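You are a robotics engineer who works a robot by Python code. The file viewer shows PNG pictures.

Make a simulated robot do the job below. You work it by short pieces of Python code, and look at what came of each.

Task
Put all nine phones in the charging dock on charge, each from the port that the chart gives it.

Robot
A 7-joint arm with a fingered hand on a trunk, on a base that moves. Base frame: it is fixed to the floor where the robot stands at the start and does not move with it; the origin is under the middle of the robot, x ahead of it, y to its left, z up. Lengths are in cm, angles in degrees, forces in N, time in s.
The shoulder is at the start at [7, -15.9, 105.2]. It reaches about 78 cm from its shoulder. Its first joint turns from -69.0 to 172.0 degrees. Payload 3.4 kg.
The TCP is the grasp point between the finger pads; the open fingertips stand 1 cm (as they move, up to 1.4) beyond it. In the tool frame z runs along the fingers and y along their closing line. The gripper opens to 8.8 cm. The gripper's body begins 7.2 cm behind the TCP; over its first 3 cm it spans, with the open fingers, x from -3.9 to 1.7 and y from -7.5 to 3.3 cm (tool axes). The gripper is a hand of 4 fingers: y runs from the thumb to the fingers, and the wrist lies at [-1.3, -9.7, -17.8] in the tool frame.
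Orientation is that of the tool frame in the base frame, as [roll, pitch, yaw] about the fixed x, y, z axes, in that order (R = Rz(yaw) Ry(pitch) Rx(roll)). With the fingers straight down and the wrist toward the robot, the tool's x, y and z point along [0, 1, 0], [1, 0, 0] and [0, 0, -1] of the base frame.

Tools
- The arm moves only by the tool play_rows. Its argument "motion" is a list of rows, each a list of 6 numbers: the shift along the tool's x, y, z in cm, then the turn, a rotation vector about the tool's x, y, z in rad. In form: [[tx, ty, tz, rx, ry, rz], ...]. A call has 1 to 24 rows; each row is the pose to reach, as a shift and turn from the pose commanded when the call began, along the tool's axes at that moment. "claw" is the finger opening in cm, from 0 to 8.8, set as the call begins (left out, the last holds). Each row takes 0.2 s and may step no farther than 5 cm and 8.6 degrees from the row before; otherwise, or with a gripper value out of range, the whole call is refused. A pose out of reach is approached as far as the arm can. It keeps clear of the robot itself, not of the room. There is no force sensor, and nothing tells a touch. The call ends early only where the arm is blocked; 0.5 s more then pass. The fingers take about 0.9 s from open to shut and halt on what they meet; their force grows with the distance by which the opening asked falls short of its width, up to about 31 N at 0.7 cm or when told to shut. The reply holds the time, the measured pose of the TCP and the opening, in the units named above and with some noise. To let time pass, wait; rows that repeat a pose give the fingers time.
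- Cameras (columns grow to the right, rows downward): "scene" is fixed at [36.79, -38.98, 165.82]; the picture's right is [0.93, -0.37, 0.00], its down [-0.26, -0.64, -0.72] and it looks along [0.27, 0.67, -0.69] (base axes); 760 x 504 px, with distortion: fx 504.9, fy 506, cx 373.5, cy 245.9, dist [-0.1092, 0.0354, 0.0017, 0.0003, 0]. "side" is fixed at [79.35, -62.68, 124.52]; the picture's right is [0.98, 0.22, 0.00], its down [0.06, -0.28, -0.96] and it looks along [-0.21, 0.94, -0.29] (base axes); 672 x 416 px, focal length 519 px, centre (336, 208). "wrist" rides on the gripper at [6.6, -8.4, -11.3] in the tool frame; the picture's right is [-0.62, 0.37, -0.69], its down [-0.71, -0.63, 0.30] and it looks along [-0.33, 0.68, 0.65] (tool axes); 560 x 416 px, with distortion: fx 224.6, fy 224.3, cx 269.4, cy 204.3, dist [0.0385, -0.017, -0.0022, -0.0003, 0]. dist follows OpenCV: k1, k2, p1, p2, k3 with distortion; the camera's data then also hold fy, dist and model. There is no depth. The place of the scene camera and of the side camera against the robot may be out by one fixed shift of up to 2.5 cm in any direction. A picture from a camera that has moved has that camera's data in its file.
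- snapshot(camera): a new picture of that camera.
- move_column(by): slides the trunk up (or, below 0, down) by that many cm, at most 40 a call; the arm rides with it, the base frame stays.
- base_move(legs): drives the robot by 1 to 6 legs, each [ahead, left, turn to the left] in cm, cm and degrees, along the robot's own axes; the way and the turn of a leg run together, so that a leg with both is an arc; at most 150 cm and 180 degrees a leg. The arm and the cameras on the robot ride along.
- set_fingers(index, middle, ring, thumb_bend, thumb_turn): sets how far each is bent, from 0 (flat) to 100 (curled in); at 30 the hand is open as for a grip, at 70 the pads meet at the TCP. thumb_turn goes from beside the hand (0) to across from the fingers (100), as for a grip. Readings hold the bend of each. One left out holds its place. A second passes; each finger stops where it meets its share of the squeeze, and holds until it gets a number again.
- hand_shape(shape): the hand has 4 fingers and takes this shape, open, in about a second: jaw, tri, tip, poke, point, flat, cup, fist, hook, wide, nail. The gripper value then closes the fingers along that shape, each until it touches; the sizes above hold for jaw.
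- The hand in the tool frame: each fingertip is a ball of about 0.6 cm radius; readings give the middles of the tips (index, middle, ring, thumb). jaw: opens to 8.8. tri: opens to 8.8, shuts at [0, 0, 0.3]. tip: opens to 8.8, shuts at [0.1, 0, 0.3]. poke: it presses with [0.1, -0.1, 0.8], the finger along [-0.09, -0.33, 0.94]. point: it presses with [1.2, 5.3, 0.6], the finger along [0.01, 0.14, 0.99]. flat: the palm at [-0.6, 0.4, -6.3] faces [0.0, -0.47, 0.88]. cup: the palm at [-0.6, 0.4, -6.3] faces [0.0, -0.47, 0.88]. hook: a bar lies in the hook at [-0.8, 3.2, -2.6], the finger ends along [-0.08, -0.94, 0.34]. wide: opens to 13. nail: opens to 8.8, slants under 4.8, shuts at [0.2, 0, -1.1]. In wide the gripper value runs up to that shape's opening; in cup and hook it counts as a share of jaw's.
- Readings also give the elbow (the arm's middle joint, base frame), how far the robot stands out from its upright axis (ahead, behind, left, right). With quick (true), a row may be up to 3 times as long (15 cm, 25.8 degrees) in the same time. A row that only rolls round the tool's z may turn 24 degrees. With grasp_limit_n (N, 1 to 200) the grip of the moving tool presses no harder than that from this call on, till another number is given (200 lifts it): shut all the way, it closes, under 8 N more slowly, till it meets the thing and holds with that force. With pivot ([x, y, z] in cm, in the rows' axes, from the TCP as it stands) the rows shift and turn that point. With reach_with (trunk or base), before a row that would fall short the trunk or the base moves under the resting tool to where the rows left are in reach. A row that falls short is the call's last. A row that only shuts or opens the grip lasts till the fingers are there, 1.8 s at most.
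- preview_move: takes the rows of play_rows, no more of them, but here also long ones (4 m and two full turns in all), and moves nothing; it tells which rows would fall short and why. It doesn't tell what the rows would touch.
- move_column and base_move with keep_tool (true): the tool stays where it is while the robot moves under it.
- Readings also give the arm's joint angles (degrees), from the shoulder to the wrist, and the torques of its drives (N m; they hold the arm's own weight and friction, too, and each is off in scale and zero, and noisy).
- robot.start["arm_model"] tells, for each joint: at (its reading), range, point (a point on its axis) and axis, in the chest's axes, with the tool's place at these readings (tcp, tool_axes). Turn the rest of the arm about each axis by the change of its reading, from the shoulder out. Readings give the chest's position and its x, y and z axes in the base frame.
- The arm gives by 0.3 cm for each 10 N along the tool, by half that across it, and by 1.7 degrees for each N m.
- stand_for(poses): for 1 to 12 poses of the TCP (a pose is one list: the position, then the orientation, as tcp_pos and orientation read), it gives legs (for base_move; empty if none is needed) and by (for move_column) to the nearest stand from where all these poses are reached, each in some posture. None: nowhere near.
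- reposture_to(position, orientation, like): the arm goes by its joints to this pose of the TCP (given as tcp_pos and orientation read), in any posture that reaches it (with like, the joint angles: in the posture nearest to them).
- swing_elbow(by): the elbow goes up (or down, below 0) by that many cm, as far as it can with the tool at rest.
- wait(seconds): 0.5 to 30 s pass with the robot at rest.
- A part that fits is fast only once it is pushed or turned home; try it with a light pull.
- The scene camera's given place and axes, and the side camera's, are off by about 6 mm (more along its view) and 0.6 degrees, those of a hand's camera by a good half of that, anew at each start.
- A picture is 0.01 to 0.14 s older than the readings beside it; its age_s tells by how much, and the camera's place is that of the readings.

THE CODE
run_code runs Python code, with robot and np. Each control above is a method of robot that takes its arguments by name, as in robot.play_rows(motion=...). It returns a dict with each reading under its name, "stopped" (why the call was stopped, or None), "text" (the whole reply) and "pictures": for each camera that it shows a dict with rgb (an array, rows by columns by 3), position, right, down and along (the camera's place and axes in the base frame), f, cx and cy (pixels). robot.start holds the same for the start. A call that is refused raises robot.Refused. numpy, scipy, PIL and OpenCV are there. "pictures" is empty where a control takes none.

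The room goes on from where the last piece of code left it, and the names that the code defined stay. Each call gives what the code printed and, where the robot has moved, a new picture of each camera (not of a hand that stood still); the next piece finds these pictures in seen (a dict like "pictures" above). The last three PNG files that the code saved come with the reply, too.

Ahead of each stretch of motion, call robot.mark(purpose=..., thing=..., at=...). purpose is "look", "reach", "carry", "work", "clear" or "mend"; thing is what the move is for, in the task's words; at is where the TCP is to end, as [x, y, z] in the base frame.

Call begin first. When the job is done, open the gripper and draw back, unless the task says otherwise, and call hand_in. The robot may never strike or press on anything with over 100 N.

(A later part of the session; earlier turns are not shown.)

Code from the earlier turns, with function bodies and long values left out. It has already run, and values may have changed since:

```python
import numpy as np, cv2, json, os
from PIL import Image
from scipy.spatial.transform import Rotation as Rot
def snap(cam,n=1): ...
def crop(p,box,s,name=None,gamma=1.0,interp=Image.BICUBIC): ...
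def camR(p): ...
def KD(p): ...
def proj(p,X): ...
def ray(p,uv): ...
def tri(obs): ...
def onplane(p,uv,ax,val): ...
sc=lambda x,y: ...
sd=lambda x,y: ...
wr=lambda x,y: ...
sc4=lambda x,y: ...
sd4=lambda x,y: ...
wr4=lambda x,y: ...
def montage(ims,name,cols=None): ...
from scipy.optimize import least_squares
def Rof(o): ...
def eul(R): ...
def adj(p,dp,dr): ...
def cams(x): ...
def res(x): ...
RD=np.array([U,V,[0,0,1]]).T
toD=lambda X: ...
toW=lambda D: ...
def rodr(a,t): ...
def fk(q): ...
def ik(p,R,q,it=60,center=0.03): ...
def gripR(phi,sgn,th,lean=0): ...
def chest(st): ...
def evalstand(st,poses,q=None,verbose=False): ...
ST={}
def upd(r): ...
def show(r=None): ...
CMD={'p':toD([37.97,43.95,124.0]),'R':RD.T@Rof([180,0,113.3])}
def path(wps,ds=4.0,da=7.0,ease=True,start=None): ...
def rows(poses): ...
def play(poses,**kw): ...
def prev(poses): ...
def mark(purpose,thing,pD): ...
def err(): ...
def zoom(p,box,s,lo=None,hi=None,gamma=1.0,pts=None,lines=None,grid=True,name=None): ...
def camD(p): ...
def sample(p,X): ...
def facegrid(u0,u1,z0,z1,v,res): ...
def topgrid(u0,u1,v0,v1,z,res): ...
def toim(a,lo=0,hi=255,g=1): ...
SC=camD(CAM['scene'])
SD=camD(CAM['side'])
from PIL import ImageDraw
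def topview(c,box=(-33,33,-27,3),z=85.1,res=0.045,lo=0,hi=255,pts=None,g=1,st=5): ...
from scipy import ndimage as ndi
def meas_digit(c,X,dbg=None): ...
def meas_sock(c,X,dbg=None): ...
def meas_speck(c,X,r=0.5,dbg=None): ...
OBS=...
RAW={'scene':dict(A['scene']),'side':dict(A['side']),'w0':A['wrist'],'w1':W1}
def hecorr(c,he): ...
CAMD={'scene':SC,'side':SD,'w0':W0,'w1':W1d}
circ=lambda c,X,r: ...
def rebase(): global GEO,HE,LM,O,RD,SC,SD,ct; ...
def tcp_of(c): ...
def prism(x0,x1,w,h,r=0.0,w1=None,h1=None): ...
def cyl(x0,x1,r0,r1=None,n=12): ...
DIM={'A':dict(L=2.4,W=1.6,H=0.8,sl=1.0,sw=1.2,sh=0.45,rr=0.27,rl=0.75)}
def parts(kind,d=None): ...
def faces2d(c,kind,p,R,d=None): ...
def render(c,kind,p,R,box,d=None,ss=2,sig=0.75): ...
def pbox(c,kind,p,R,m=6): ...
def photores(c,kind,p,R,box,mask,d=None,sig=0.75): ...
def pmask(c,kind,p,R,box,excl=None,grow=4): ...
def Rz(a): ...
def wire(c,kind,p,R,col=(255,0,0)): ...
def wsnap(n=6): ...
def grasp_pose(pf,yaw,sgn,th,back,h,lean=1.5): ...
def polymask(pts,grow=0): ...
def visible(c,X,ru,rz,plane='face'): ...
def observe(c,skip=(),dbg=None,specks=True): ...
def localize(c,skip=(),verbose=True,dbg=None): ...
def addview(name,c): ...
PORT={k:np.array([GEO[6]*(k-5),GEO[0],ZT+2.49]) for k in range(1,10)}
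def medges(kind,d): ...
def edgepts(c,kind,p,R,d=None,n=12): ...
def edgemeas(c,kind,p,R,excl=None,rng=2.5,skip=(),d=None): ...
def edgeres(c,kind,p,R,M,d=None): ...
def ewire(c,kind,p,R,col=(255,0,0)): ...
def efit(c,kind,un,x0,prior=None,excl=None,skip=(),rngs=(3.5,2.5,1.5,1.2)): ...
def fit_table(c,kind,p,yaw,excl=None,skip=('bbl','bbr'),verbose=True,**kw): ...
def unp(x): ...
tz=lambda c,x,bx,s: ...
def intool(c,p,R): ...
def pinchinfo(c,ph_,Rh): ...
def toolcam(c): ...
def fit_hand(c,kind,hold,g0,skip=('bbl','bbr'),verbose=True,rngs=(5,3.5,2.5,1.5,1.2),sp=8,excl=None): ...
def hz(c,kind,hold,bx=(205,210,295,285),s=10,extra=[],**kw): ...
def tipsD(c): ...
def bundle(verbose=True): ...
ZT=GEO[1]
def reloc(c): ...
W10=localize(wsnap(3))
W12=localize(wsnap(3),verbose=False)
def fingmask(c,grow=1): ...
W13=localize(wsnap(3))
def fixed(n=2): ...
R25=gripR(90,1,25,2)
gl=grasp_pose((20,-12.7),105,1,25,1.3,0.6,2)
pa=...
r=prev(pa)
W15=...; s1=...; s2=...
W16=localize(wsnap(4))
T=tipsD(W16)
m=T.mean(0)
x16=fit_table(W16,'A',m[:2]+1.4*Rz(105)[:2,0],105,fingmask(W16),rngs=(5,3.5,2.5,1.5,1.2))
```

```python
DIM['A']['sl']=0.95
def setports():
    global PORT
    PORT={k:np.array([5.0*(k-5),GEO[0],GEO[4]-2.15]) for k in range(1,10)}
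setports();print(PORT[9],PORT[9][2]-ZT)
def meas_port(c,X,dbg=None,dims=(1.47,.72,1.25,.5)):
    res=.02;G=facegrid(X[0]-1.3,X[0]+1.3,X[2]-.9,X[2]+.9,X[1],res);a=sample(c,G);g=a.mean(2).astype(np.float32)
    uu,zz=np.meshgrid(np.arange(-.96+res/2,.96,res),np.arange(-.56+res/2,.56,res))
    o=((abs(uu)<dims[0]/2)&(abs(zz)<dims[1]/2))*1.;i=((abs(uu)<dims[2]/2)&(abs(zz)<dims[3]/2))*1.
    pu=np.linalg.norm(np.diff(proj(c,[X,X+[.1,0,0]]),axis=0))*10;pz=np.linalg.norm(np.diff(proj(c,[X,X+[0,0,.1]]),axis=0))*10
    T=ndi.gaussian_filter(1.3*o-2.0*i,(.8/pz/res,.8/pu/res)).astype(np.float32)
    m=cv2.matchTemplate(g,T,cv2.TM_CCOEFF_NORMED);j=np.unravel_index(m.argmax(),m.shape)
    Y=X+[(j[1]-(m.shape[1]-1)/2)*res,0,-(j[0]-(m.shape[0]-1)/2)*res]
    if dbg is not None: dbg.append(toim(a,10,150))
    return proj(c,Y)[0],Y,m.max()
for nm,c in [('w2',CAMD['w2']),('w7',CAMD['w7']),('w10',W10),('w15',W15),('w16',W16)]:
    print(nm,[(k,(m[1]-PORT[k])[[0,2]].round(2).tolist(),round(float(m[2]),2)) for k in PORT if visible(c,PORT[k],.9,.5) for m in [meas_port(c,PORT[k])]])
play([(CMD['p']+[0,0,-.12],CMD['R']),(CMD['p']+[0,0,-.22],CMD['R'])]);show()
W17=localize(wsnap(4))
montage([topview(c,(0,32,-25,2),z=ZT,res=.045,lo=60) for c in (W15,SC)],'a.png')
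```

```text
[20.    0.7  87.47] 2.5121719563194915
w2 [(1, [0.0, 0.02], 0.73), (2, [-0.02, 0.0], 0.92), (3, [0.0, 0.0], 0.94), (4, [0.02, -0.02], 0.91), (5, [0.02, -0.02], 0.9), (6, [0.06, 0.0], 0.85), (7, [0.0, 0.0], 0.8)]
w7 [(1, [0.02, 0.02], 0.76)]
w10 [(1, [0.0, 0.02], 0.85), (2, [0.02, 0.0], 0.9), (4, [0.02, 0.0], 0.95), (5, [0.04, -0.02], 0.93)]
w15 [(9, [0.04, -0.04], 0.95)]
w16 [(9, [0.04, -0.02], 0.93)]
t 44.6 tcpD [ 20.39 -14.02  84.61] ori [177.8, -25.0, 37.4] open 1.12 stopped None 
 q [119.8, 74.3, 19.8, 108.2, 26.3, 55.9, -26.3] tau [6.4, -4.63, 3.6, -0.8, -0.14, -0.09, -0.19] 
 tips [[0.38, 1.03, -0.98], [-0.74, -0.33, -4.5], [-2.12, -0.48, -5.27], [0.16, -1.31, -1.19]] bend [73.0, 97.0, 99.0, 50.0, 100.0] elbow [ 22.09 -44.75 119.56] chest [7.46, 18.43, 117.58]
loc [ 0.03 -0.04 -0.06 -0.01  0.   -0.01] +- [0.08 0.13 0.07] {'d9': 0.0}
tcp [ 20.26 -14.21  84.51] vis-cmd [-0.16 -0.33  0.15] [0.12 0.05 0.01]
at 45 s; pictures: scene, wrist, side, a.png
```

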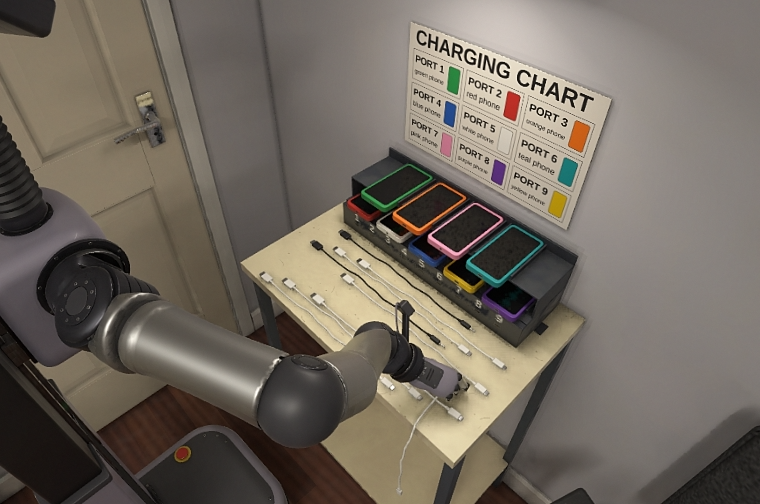

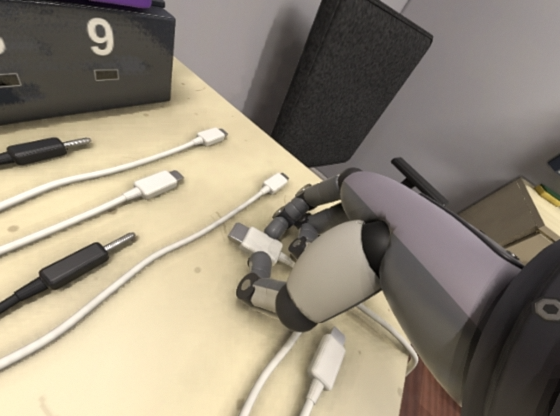

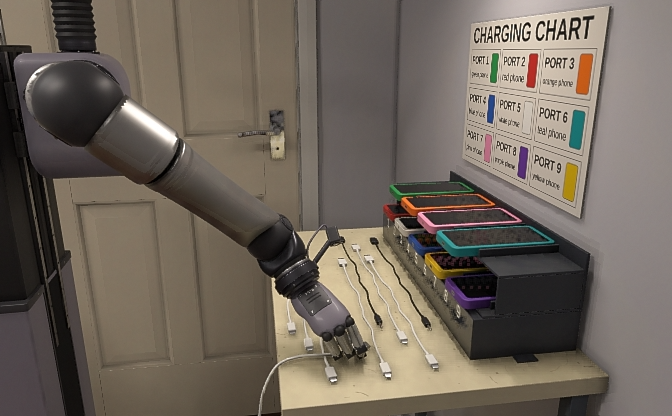

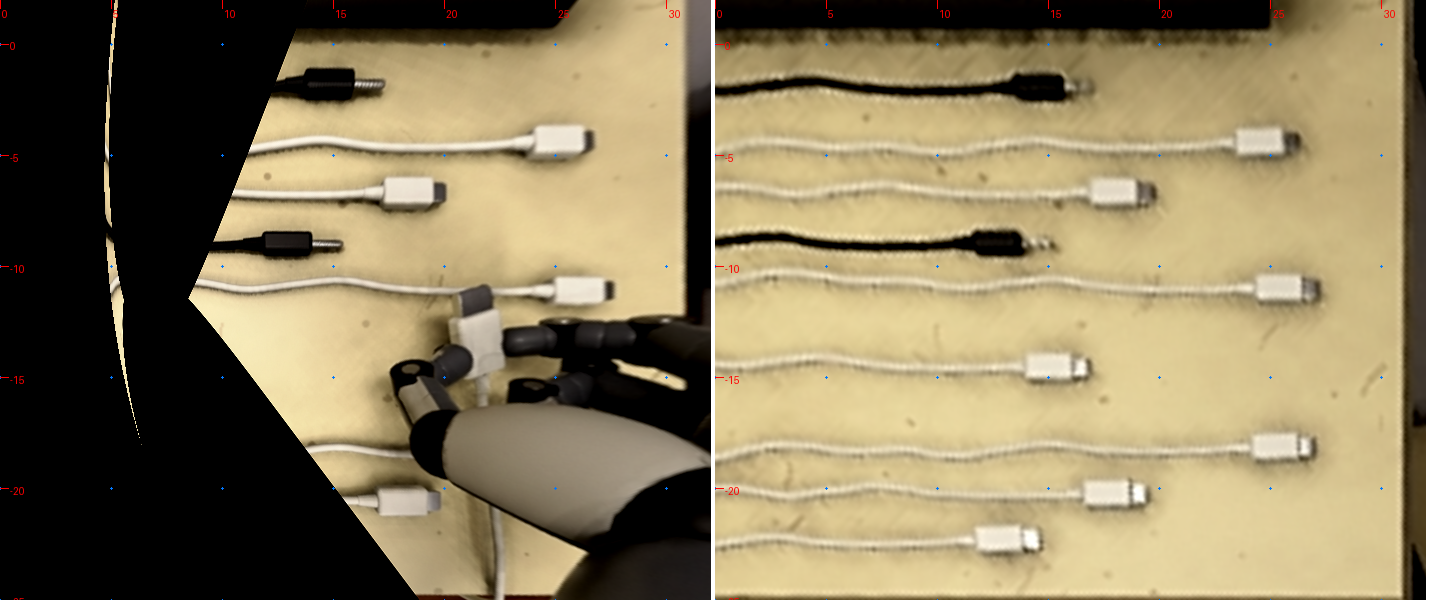

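```python
def find_specks(c,box=(-30,30,-24.3,-0.2)):
    res=.04;G=topgrid(*box,ZT,res);a=sample(c,G);g=a.mean(2)
    dg=ndi.gaussian_filter(g,10)-ndi.gaussian_filter(g,2);out=[]
    for i,j in zip(*np.where((dg==ndi.maximum_filter(dg,21))&(dg>8))):
        if i<18 or j<18 or i>g.shape[0]-19 or j>g.shape[1]-19: continue
        X=G[i,j];d=c['position']-X
        if np.linalg.norm(d)>27 or not visible(c,X,.6,.6,'top'): continue
        P=g[i-15:i+16,j-15:j+16];yy,xx=np.mgrid[-15:16,-15:16];ring=(np.hypot(xx,yy)>9)&(np.hypot(xx,yy)<15)
        Bm=np.c_[np.ones(ring.sum()),xx[ring],yy[ring]];e=P[ring]-Bm@np.linalg.lstsq(Bm,P[ring],rcond=None)[0]
        if e.std()<dg[i,j]*.28 and P[ring].mean()>110: out.append(meas_speck(c,X,.2))
    return out
_observe=observe
def observe(c,skip=(),dbg=None,specks=True):
    ob=_observe(c,skip,dbg,specks)
    for k,X in PORT.items():
        d=c['position']-X;n=np.linalg.norm(d)
        if 'p%d'%k in skip or k in USED or -d[1]/n<.3 or n>30 or not visible(c,X,.9,.5): continue
        m=meas_port(c,X,dbg)
        if m[2]>.8: ob.append(('p%d'%k,m[0],.3))
    return ob
USED=set()
def fixlm():
    global ZT
    ZT=GEO[1];setports()
    for k in PORT: LM['p%d'%k]=PORT[k]
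fixlm()
def addview(name,c,new=True):
    RAW[name]=c['raw'];CAMD[name]=c
    OBS[:]=[o for o in OBS if o[0]!=name]
    for n,uv,sg in c['obs']:
        if not(n[0]=='p' and len(n)==2): OBS.append((name,n,uv,sg))
    have={o[0] for o in c['obs']}
    for uv,X,s in (find_specks(c) if new else []):
        near=[n for n in LM if n[0]=='s' and np.linalg.norm(LM[n]-X)<.4]
        if near: continue
        n='s%d'%(1+max(int(k[1:]) for k in LM if k[0]=='s'));LM[n]=X;OBS.append((name,n,uv,.25));print(n,X[:2],round(s),end='; ')
for n,c in [('w13',W13),('w15',W15),('w16',W16),('w17',W17),('w12',W12)]: addview(n,reloc(c))
SCr=CAMD['scene']
for n in [k for k in LM if k[0]=='s' and int(k[1:])>20]:
    m=meas_speck(SCr,LM[n],.35)
    if m[2]>11: OBS.append(('scene',n,m[0],.35))
rebase();fixlm()
W17=localize(hecorr(camD(W17['raw']),HE)|{k:W17[k] for k in('raw','st','cmd')});print(tipsD(W17))
x17=fit_table(W17,'A',x16[:2]+[-.1,-.1],104.4,fingmask(W17));print(W17['eres'])
HOLD=intool(W17,np.r_[x17[:2],ZT+DIM['A']['H']/2],Rz(x17[2]));G0=pinchinfo(W17,*HOLD);print(G0)
```

```text
s21 [ -3.67 -16.98] 9; s22 [25.93 -1.42] 11; s23 [12.06 -5.91] 29; s24 [ 16.48 -12.53] 18; s25 [ 19.76 -21.92] 11; s26 [ 23.71 -22.89] 10; s27 [27.73 -6.03] 8; s28 [-25.09  -4.29] 8; T [-0.05, 0.034, 0.051] +- [0.07 0.06 0.14]
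he [0.025, -0.042, 0.651, 0.584, -0.147, -0.159] +- [0.05 0.04 0.09 0.09 0.08 0.09]
g [0.693, 84.914, 92.191, 97.786, 89.614, 4.8, 5.0] +- [0.03 0.1  0.1  0.09 0.1  0.   0.  ]
w rms [0.05 0.06 0.07 0.03 0.03 0.02]
scene 0.21 ; side 0.24 ; w0 0.22 ; w1 0.13 ; w2 0.07 ; w3 0.07 ; w5 0.05 ; w6 0.05 ; w7 0.04 ; w8 0.03 ; w13 0.07 ; w15 0.05 ; w16 0.03 ; w17 0.05 ; w12 0.05 ; loc [ 0.03  0.08 -0.06 -0.02 -0.    0.02] +- [0.02 0.02 0.02] {'d9': 0.2, 's22': 0.1, 's24': 0.0, 's25': 0.0, 'p9': 0.8}
tcp [ 20.3  -14.14  84.51] vis-cmd [-0.12 -0.26  0.15] [ 0.12  0.05 -0.02]
[[ 21.27 -13.95   0.68]
 [ 19.09 -14.84   0.69]]
plug on table [ 19.77 -13.   107.51] +- [0.01 0.01 0.59] rms 0.28 15
[('stl', 0.2), ('stl', 0.4), ('sbl', -0.0), ('sbl', -0.2), ('btr', 0.0), ('btr', -0.2), ('btr', 0.2), ('str', -0.3), ('str', -0.3), ('btf', -0.7), ('btf', -0.5), ('btb', 0.1), ('btb', 0.0), ('stf', 0.1), ('stf', 0.1)]
[[-1.37 -1.15  0.31]
 [-1.55  1.2   0.32]]
at 45 s; pictures: none, as the robot has not moved
```

```python
for nm,c in [('w2',CAMD['w2']),('w10',reloc(W10)),('w15',CAMD['w15']),('w16',CAMD['w16']),('w17',CAMD['w17'])]:
    print(nm,[(k,(m[1]-PORT[k])[[0,2]].round(2).tolist(),round(float(m[2]),2)) for k in PORT if visible(c,PORT[k],.9,.5) for m in [meas_port(c,PORT[k])]])
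s1,s2=fixed(2)
def cambox(c,hx,hy,z0,z1):
    R=camR(c);return np.array([c['position']+R@[a*hx,b*hy,z] for z in(z0,z1) for a,b in((-1,-1),(1,-1),(1,1),(-1,1))])
def boxlines(cam,B): 
    uv=proj(cam,B);return [uv[[0,1,2,3,0]],uv[[4,5,6,7,4]]]+[uv[[i,i+4]] for i in range(4)]
B=cambox(W17,1.0,1.0,-2.3,-.3);ims=[]
for s in(s1,s2):
    uv=proj(s,W17['position'])[0];ims.append(zoom(s,(uv[0]-22,uv[1]-26,uv[0]+22,uv[1]+18),16,hi=200,pts=[uv],lines=boxlines(s,B)))
montage(ims,'a.png')
c=CAMD['w2'];im=toim(sample(c,facegrid(-19.5,-9,96.5,99.2,0,.015)));d=ImageDraw.Draw(im)
for z in np.arange(97,99.1,.5): d.line([(0,(99.2-z)/.015),(90,(99.2-z)/.015)],fill=(255,0,0));d.text((2,(99.2-z)/.015),str(z),fill=(255,255,0))
im.save('b.png')
```

```text
w2 [(1, [0.0, 0.02], 0.73), (2, [0.0, 0.0], 0.92), (3, [0.02, 0.0], 0.94), (4, [0.02, -0.02], 0.91), (5, [0.02, 0.0], 0.91), (6, [0.04, 0.0], 0.85), (7, [0.0, 0.0], 0.8)]
w10 [(1, [0.02, 0.02], 0.85), (2, [0.02, 0.0], 0.9), (4, [0.02, 0.0], 0.95), (5, [0.04, -0.02], 0.93)]
w15 [(9, [0.04, -0.04], 0.95)]
w16 [(9, [0.04, -0.04], 0.92)]
w17 [(9, [0.04, -0.02], 0.95)]
at 45 s; pictures: a.png, b.png
```

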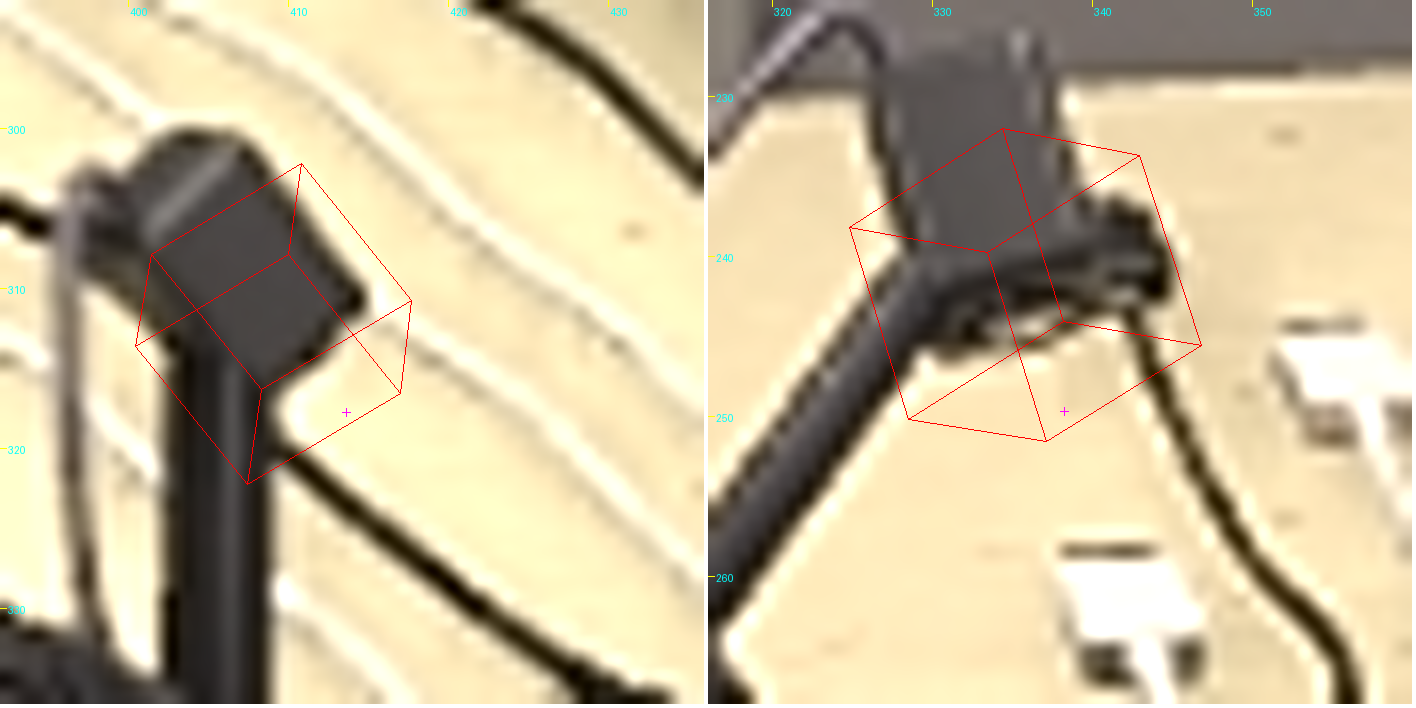

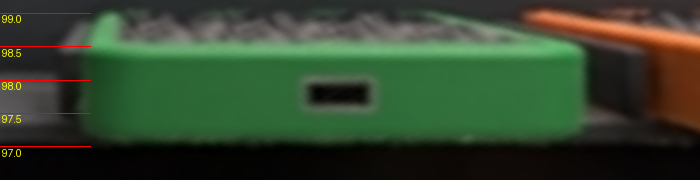

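```python
def setports():
    global PORT
    PORT={k:np.array([5.0*(k-5)+.025,GEO[0],GEO[4]-2.165]) for k in range(1,10)}
fixlm()
def toolfor(tip,Rp,hold,kind):
    R=Rp@hold[1].T;return np.array(tip)-Rp[:,0]*DIM[kind]['sl']-R@hold[0],R
def plugD(c,hold): return c['tcp'][0]+c['tcp'][1]@hold[0],c['tcp'][1]@hold[1]
def report(c,hold,kind,target):
    p,R=plugD(c,hold);tip=p+R[:,0]*DIM[kind]['sl'];e=eul(Rz(-90)@R)
    print('tip-target',tip-target,'roll,pitch(down+),yaw',e);return tip-target,e
mark('carry','USB plug of the cable for port 9',toolfor(PORT[9],Rz(90),HOLD,'A')[0])
g=toolfor(PORT[9]+[0,-2,0],Rz(90),HOLD,'A');off=np.array([-.15,-.15,-.1])
play(path([(CMD['p']+[0,1.2,2.2],CMD['R']),(g[0]-off+[0,-3,.2],g[1]),(g[0]-off,g[1])],ds=2.2));show()
W18=localize(wsnap(4));H18=fit_hand(W18,'A',HOLD,G0,skip=());print(W18['eres']);report(W18,H18,'A',PORT[9])
def portwire(c,X,w=1.25,h=.5): return (proj(c,X+np.array([(-1,0,-1),(1,0,-1),(1,0,1),(-1,0,1),(-1,0,-1)])*[w/2,0,h/2]),(0,255,0))
s1,s2=fixed(2);Hw=plugD(W18,H18);uv=proj(s2,Hw[0])[0]
montage([hz(W18,'A',H18,(185,175,300,280),8,extra=[portwire(W18,PORT[9])],gamma=.7),zoom(s2,(uv[0]-28,uv[1]-20,uv[0]+28,uv[1]+20),12,lines=ewire(s2,'A',*Hw)+[portwire(s2,PORT[9])])],'a.png')
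```

```text
t 46.4 tcpD [20.36 -3.25 86.65] ori [177.9, -24.9, 20.0] open 1.06 stopped None 
 q [105.4, 47.7, 32.6, 79.8, 57.5, 58.2, -24.6] tau [12.61, -2.49, 3.74, -2.99, -0.42, 0.11, -0.16] 
 tips [[0.29, 1.18, -0.98], [-0.74, -0.33, -4.5], [-2.12, -0.48, -5.27], [0.3, -1.33, -1.13]] bend [73.0, 97.0, 99.0, 50.0, 100.0] elbow [ 14.66 -34.02 120.69] chest [7.54, 18.46, 117.57]
loc [-0.02 -0.05  0.07 -0.08  0.02 -0.08] +- [0.02 0.04 0.03] {'d8': 0.1, 's22': 0.4, 's24': 0.1}
tcp [20.26 -3.42 86.64] vis-cmd [-0.08 -0.07 -0.13] [-0.14  0.22  0.05]
in hand d [ 0.04 -0.03  0.03  5.08 -6.33 -5.25] +- [0.01 0.03 0.03 1.2  1.44 1.22] rms 0.33 16 tip [2.42 0.01 0.04]
[('bbl', 0.1), ('stl', -0.2), ('stl', -0.0), ('sbl', 0.5), ('sbl', 0.9), ('btr', 0.1), ('btr', 0.1), ('btr', 0.3), ('str', -0.2), ('str', -0.1), ('btf', -0.6), ('btf', -0.1), ('btb', 0.2), ('btb', 0.1), ('stf', -0.1), ('stf', 0.1)]
tip-target [ 0.31 -1.91  0.17] roll,pitch(down+),yaw [ 5.59 -5.92 -5.52]
at 46 s; pictures: scene, wrist, side, a.png
```

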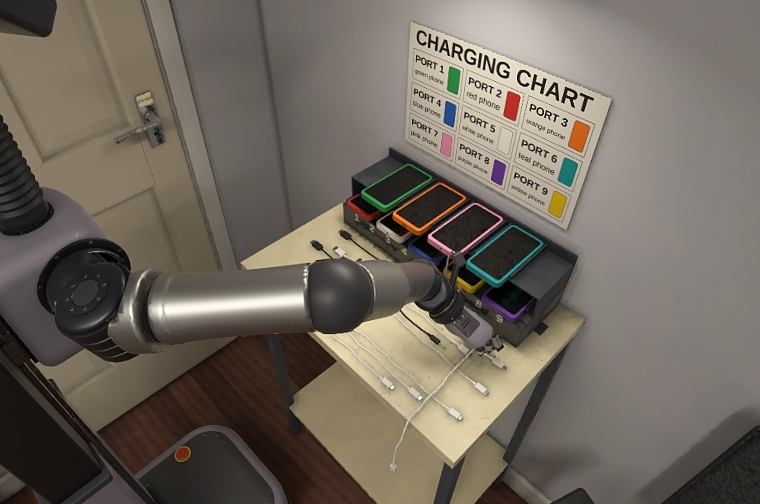

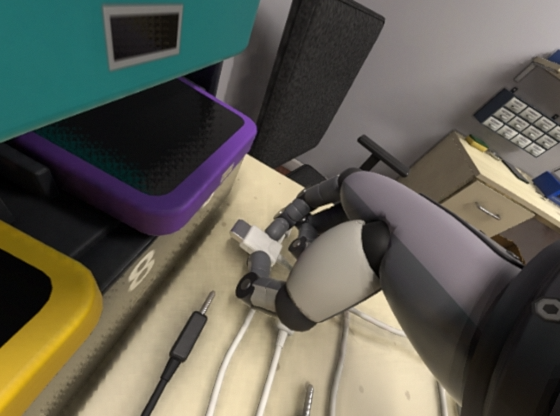

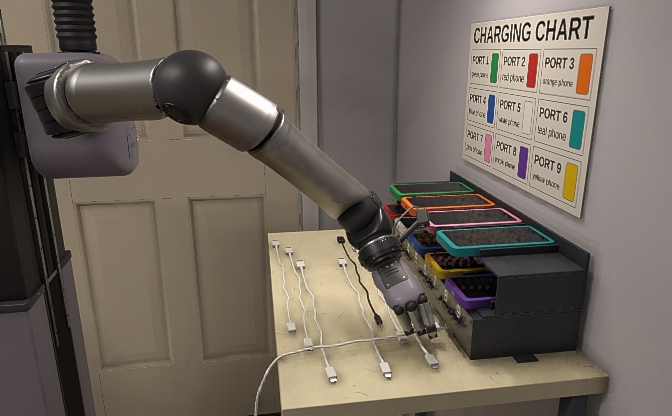

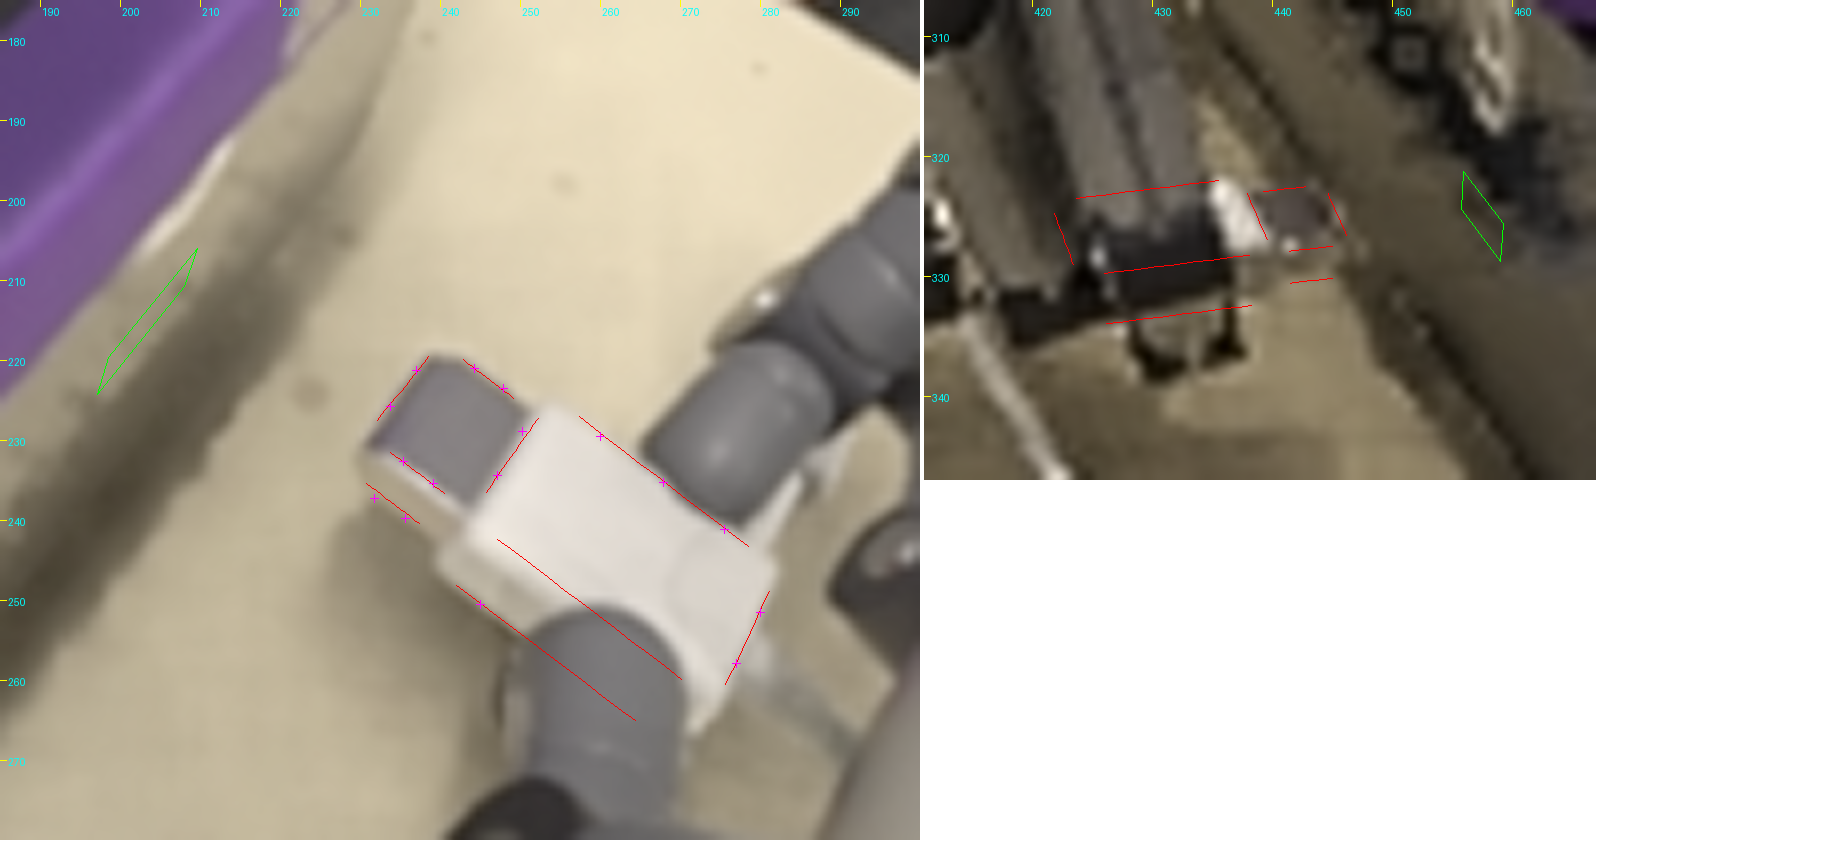

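```python
def correct(c,hold,kind,target,gain=(0.3,.8,.8),**kw):
    """command pose that puts the plug's tip on target, turning a share of the plug's misalignment away"""
    p,R=plugD(c,hold);tip=p+R[:,0]*DIM[kind]['sl'];e=eul(Rz(-90)@R)
    dR=Rz(90)@Rof(e*(1-np.array(gain)))@R.T
    pt,Rt=c['tcp'];pn=np.array(target)+dR@(pt-tip)
    return c['cmd'][0]+(pn-pt),dR@c['cmd'][1]
def check(kind,hold,target,name='a.png',n=3,skip=(),bx=(195,185,300,280),sk=(),**kw):
    c=localize(wsnap(n),skip=sk);h=fit_hand(c,kind,hold,G0,skip=skip,**kw);report(c,h,kind,target)
    s2=dict(SD);s=snap('side',1);s2['avg']=s['avg'];Hw=plugD(c,h);uv=proj(s2,Hw[0])[0];w,hh={'A':(1.25,.5),'C':(.88,.3),'R':(.4,.4)}[kind]
    a=zoom(s2,(uv[0]-16,uv[1]-12,uv[0]+20,uv[1]+12),15,gamma=.7,grid=False);b=zoom(s2,(uv[0]-16,uv[1]-12,uv[0]+20,uv[1]+12),15,gamma=.7,lines=ewire(s2,kind,*Hw)+[portwire(s2,target,w,hh)],grid=False)
    l=hz(c,kind,h,bx,7.6,extra=[portwire(c,target,w,hh)],gamma=.8)
    M=Image.new('RGB',(l.width+a.width+4,max(l.height,2*a.height+4)));M.paste(l,(0,0));M.paste(a,(l.width+4,0));M.paste(b,(l.width+4,a.height+4));M.save(name)
    return c,h
g=correct(W18,H18,'A',PORT[9]+[0,-.4,0],(0.2,.8,.8))
play(path([g],ds=.7,da=2.5));show()
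W19,H19=check('A',H18,PORT[9])
```

```text
t 47.4 tcpD [20.13 -2.04 86.79] ori [177.0, -20.1, 24.6] open 1.05 stopped None 
 q [104.1, 45.0, 33.2, 74.3, 62.6, 56.4, -35.1] tau [13.93, -2.31, 3.4, -3.26, -0.33, 0.05, -0.19] 
 tips [[0.29, 1.18, -0.98], [-0.74, -0.33, -4.5], [-2.12, -0.48, -5.27], [0.3, -1.33, -1.13]] bend [73.0, 97.0, 99.0, 50.0, 100.0] elbow [ 13.72 -33.07 120.3 ] chest [7.49, 18.46, 117.67]
Traceback (most recent call last):
  File "code40", line 9, in check
    c=localize(wsnap(n),skip=sk);h=fit_hand(c,kind,hold,G0,skip=skip,**kw);report(c,h,kind,target)
  File "code18", line 40, in localize
    s=least_squares(f,np.zeros(6),loss='soft_l1');s=least_squares(f,s.x,loss='cauchy',f_scale=1.5);c=adj(c0,s.x[:3],s.x[3:])
  File "code18", line 39, in <lambda>
    f=lambda x:np.r_[((proj(adj(lite,x[:3],x[3:]),X)-uv)/sg).ravel(),x[:3]/.15,x[3:]/.12]
                       ~~~~^^^^^^^^^^^^^^^^^^^^^^^^^
  File "code3", line 10, in proj
    Xc=(X-p['position'])@camR(p)
        ~^~~~~~~~~~~~~~
ValueError: operands could not be broadcast together with shapes (1,0) (3,)
at 47 s; pictures: scene, wrist, side
```

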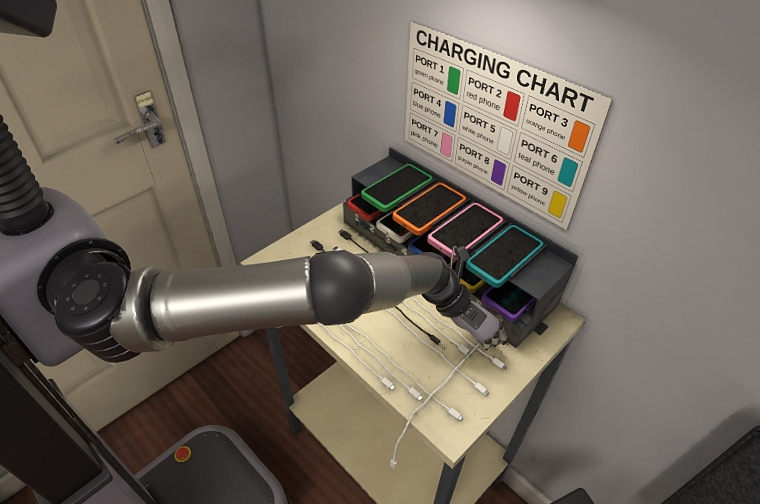

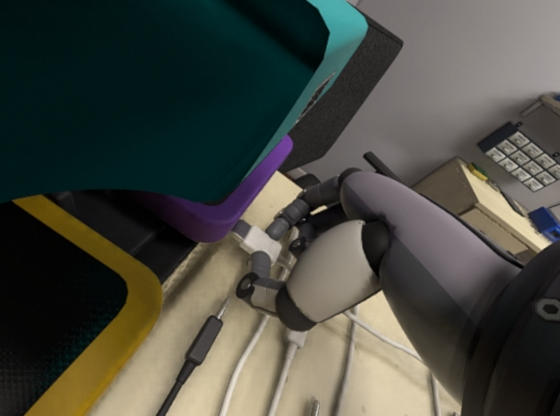

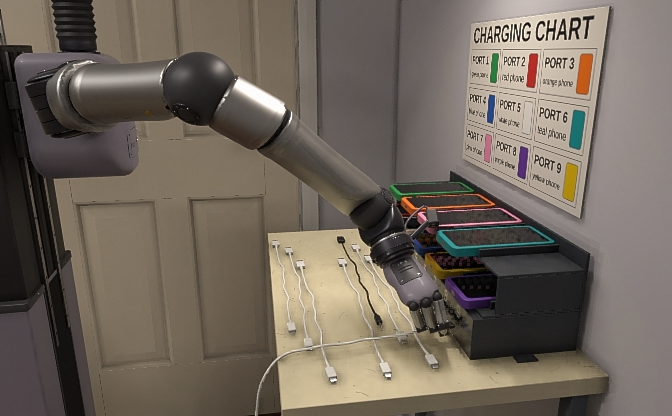

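```python
def localize(c,skip=(),verbose=True,dbg=None,off=None,extra=[]):
    c0=c;ob=[]
    if off is not None:   # prior: commanded pose plus the offset last seen
        pt,Rt=tcp_of(c);c0=c=adj(c,(c['cmd'][0]+off-pt)*.7,np.zeros(3))
    ps=.15 if off is None else .08;x=np.zeros(6);sd_=np.full(6,ps);e=[]
    for it in range(2):
        ob=observe(c,skip,dbg if it else None)+[(n,np.array(uv,float),sg) for n,uv,sg in extra]
        if not ob: break
        X=np.array([LM[o[0]] for o in ob]);uv=np.array([o[1] for o in ob]);sg=np.array([o[2] for o in ob])[:,None]
        lite={k:v for k,v in c0.items() if k in('position','right','down','along','f','fy','cx','cy','dist')}
        f=lambda x:np.r_[((proj(adj(lite,x[:3],x[3:]),X)-uv)/sg).ravel(),x[:3]/ps,x[3:]/.08]
        s=least_squares(f,np.zeros(6),loss='soft_l1');s=least_squares(f,s.x,loss='cauchy',f_scale=1.5);x=s.x;c=adj(c0,x[:3],x[3:])
        e=np.linalg.norm(proj(c,X)-uv,axis=1);sd_=np.sqrt(np.diag(np.linalg.inv(s.jac.T@s.jac)))
    c=dict(c);c['obs']=[o for o,a in zip(ob,e) if a<4*o[2]];c['tcp']=tcp_of(c);c['off']=c['tcp'][0]-c['cmd'][0]
    if verbose: print('loc',x[:3],'+-',sd_[:3],' '.join('%s:%.1f'%(o[0],a) for o,a in zip(ob,e)),'| tcp',c['tcp'][0],'off',c['off'],np.degrees(Rot.from_matrix(c['tcp'][1]@c['cmd'][1].T).as_rotvec()))
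    return c
def sidepanel(c,h,kind,target,cam='side'):
    s2=dict(SD if cam=='side' else SC);s=snap(cam,1);s2['avg']=s['avg'];Hw=plugD(c,h);uv=proj(s2,Hw[0])[0];w,hh={'A':(1.25,.5),'C':(.88,.3),'R':(.4,.4)}[kind]
    bx=(uv[0]-16,uv[1]-10,uv[0]+18,uv[1]+10)
    return zoom(s2,bx,15,gamma=.7,grid=False),zoom(s2,bx,15,gamma=.7,lines=ewire(s2,kind,*Hw)+[portwire(s2,target,w,hh)],grid=False)
def check(kind,hold,target,name='a.png',n=3,skip=(),bx=(205,195,295,275),sk=(),off=None,**kw):
    c=localize(wsnap(n),skip=sk,off=off);h=fit_hand(c,kind,hold,G0,skip=skip,**kw);report(c,h,kind,target)
    a,b=sidepanel(c,h,kind,target);w,hh={'A':(1.25,.5),'C':(.88,.3),'R':(.4,.4)}[kind]
    l=hz(c,kind,h,bx,7.5,extra=[portwire(c,target,w,hh)],gamma=.8)
    M=Image.new('RGB',(l.width+a.width+4,max(l.height,2*a.height+4)));M.paste(l,(0,0));M.paste(a,(l.width+4,0));M.paste(b,(l.width+4,a.height+4));M.save(name)
    return c,h
W19,H19=check('A',H18,PORT[9],off=W18['tcp'][0]-W18['cmd'][0],rngs=(2.5,1.5,1.2))
montage([topview(c,(11,30,-9,1),z=ZT+.2,res=.03,lo=30,st=2,pts=[LM[k] for k in LM if k[0]=='s']) for c in (W18,W19)],'b.png')
```

```text
loc [0. 0. 0.] +- [0.08 0.08 0.08]  | tcp [20.12 -2.   86.65] off [-0.09 -0.08 -0.14] [0.04 0.06 0.07]
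in hand d [ 0.06 -0.02  0.03  0.17  0.22 -0.49] +- [0.01 0.03 0.03 1.17 1.67 1.55] rms 0.32 16 tip [2.39 0.04 0.05]
tip-target [ 0.02 -0.43 -0.01] roll,pitch(down+),yaw [ 4.51 -1.13 -1.53]
at 47 s; pictures: a.png, b.png
```

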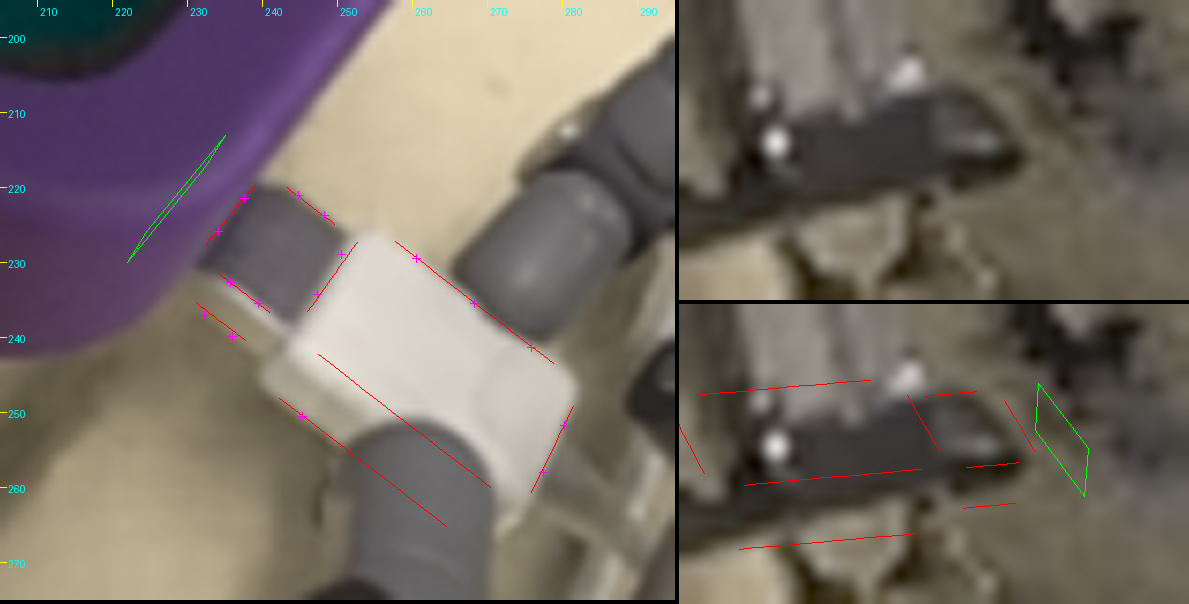

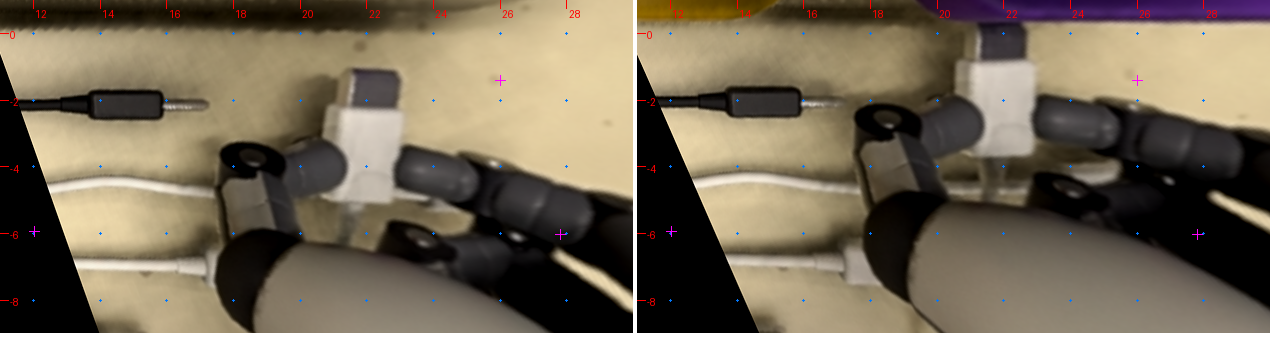

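```python
mark('work','USB plug into port 9',CMD['p']+[0,1.4,0])
play(path([(CMD['p']+[-.02,.85,0],CMD['R'])],ds=.3));show()
W20,H20=check('A',H19,PORT[9],off=W19['off'],skip=('stf',),rngs=(4,2.5,1.5,1.2))
```

```text
t 48.6 tcpD [20.04 -1.32 86.82] ori [177.0, -20.2, 24.6] open 1.05 stopped None 
 q [102.8, 43.6, 33.9, 71.4, 64.2, 55.7, -36.7] tau [14.36, -3.28, 4.45, -3.56, -0.57, -0.49, -0.13] 
 tips [[0.29, 1.18, -0.98], [-0.74, -0.33, -4.5], [-2.12, -0.48, -5.27], [0.26, -1.29, -1.1]] bend [73.0, 97.0, 99.0, 50.0, 100.0] elbow [ 12.95 -32.42 120.14] chest [7.39, 18.43, 117.51]
loc [0. 0. 0.] +- [0.08 0.08 0.08]  | tcp [20.12 -1.18 86.64] off [-0.07 -0.11 -0.14] [0.06 0.05 0.05]
in hand d [ 0.13  0.01 -0.27 -4.18 -1.67  1.15] +- [0.04 0.03 0.09 2.6  4.45 3.22] rms 0.06 4 tip [ 2.43  0.08 -0.3 ]
tip-target [0.04 0.3  0.33] roll,pitch(down+),yaw [ 0.28 -2.86 -0.47]
at 49 s; pictures: scene, wrist, side, a.png
```

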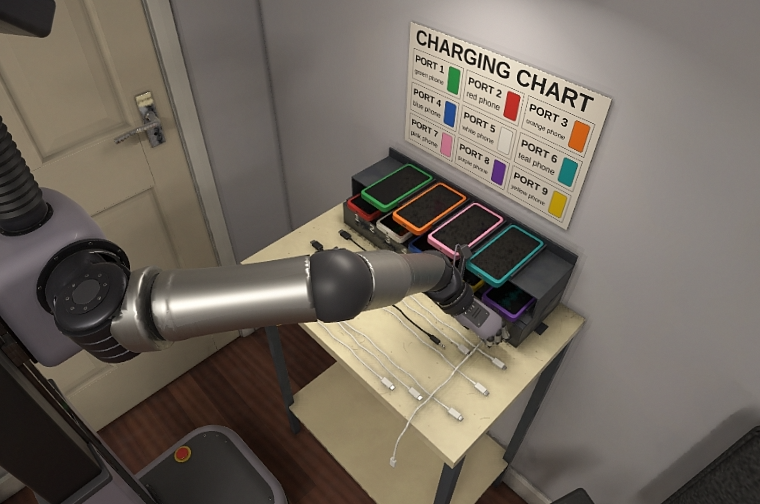

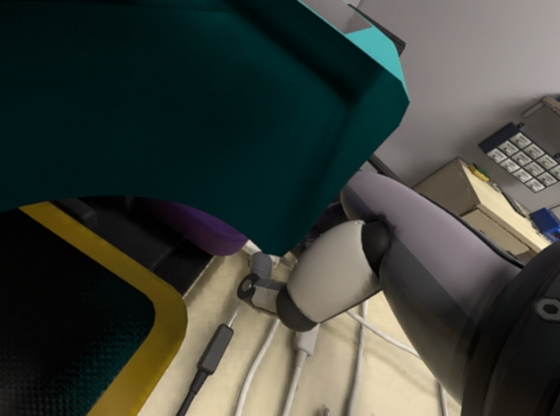

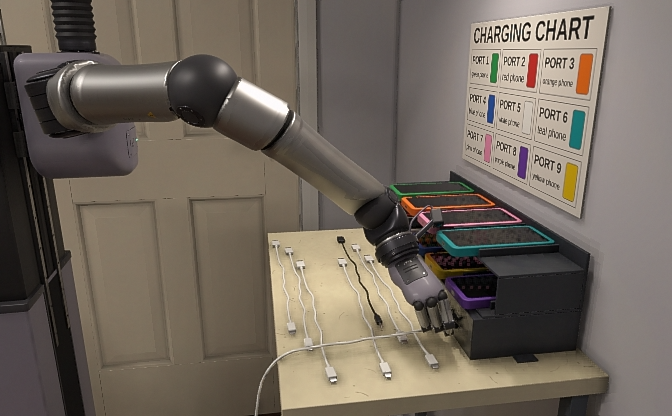

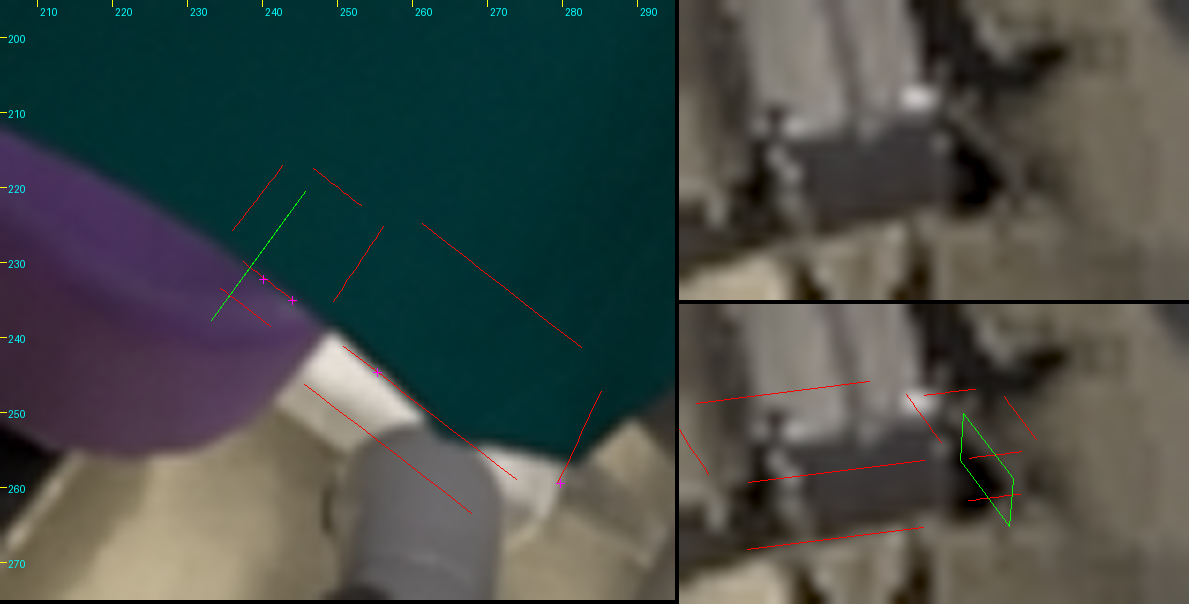

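```python
def force(r1,r0):
    """change of the force that the hand exerts (dock frame), from the joint torques"""
    q=np.radians(r1['joint angles']);J=fk(q)[2];dt=np.array(r1['joint torques'])-np.array(r0['joint torques'])
    w=1/np.array([.7,.7,.6,.5,.2,.2,.15]);F=np.linalg.lstsq(J[:3].T/100*w[:,None],dt*w,rcond=None)[0]
    return RD.T@np.array(r1['chest axes']).T@F
print('so far',force(W20['st'],W19['st']))
play(path([(CMD['p']+[0,.7,0],CMD['R'])],ds=.25));show();print(force(ST,W19['st']))
W21=localize(wsnap(2),off=W19['off'])
a,b=sidepanel(W21,H19,'A',PORT[9]);a2,b2=sidepanel(W21,H19,'A',PORT[9],'scene')
montage([a,b,a2,b2],'a.png',2)
montage([topview(c,(11,24,-9,1),z=ZT+.45,res=.025,lo=10,st=2) for c in (W19,W21)]+[zoom(W21,(215,215,295,285),6)],'b.png')
```

```text
so far [-0.34  3.65 -0.99]
t 49.7 tcpD [20.33 -0.5  86.79] ori [177.0, -20.2, 24.5] open 1.16 stopped None 
 q [101.8, 42.4, 34.5, 68.8, 65.5, 55.3, -38.1] tau [14.86, -3.52, 4.69, -3.53, -0.57, -0.75, -0.14] 
 tips [[0.29, 1.18, -0.98], [-0.72, -0.22, -4.79], [-2.12, -0.44, -5.39], [0.25, -1.2, -1.18]] bend [73.0, 99.0, 100.0, 50.0, 100.0] elbow [ 12.47 -32.31 119.9 ] chest [7.38, 18.42, 117.51]
[-0.78  4.65 -1.03]
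loc [0. 0. 0.] +- [0.08 0.08 0.08]  | tcp [20.12 -0.51 86.63] off [-0.07 -0.13 -0.16] [-0.06 -0.03  0.09]
at 50 s; pictures: scene, wrist, side, a.png, b.png
```

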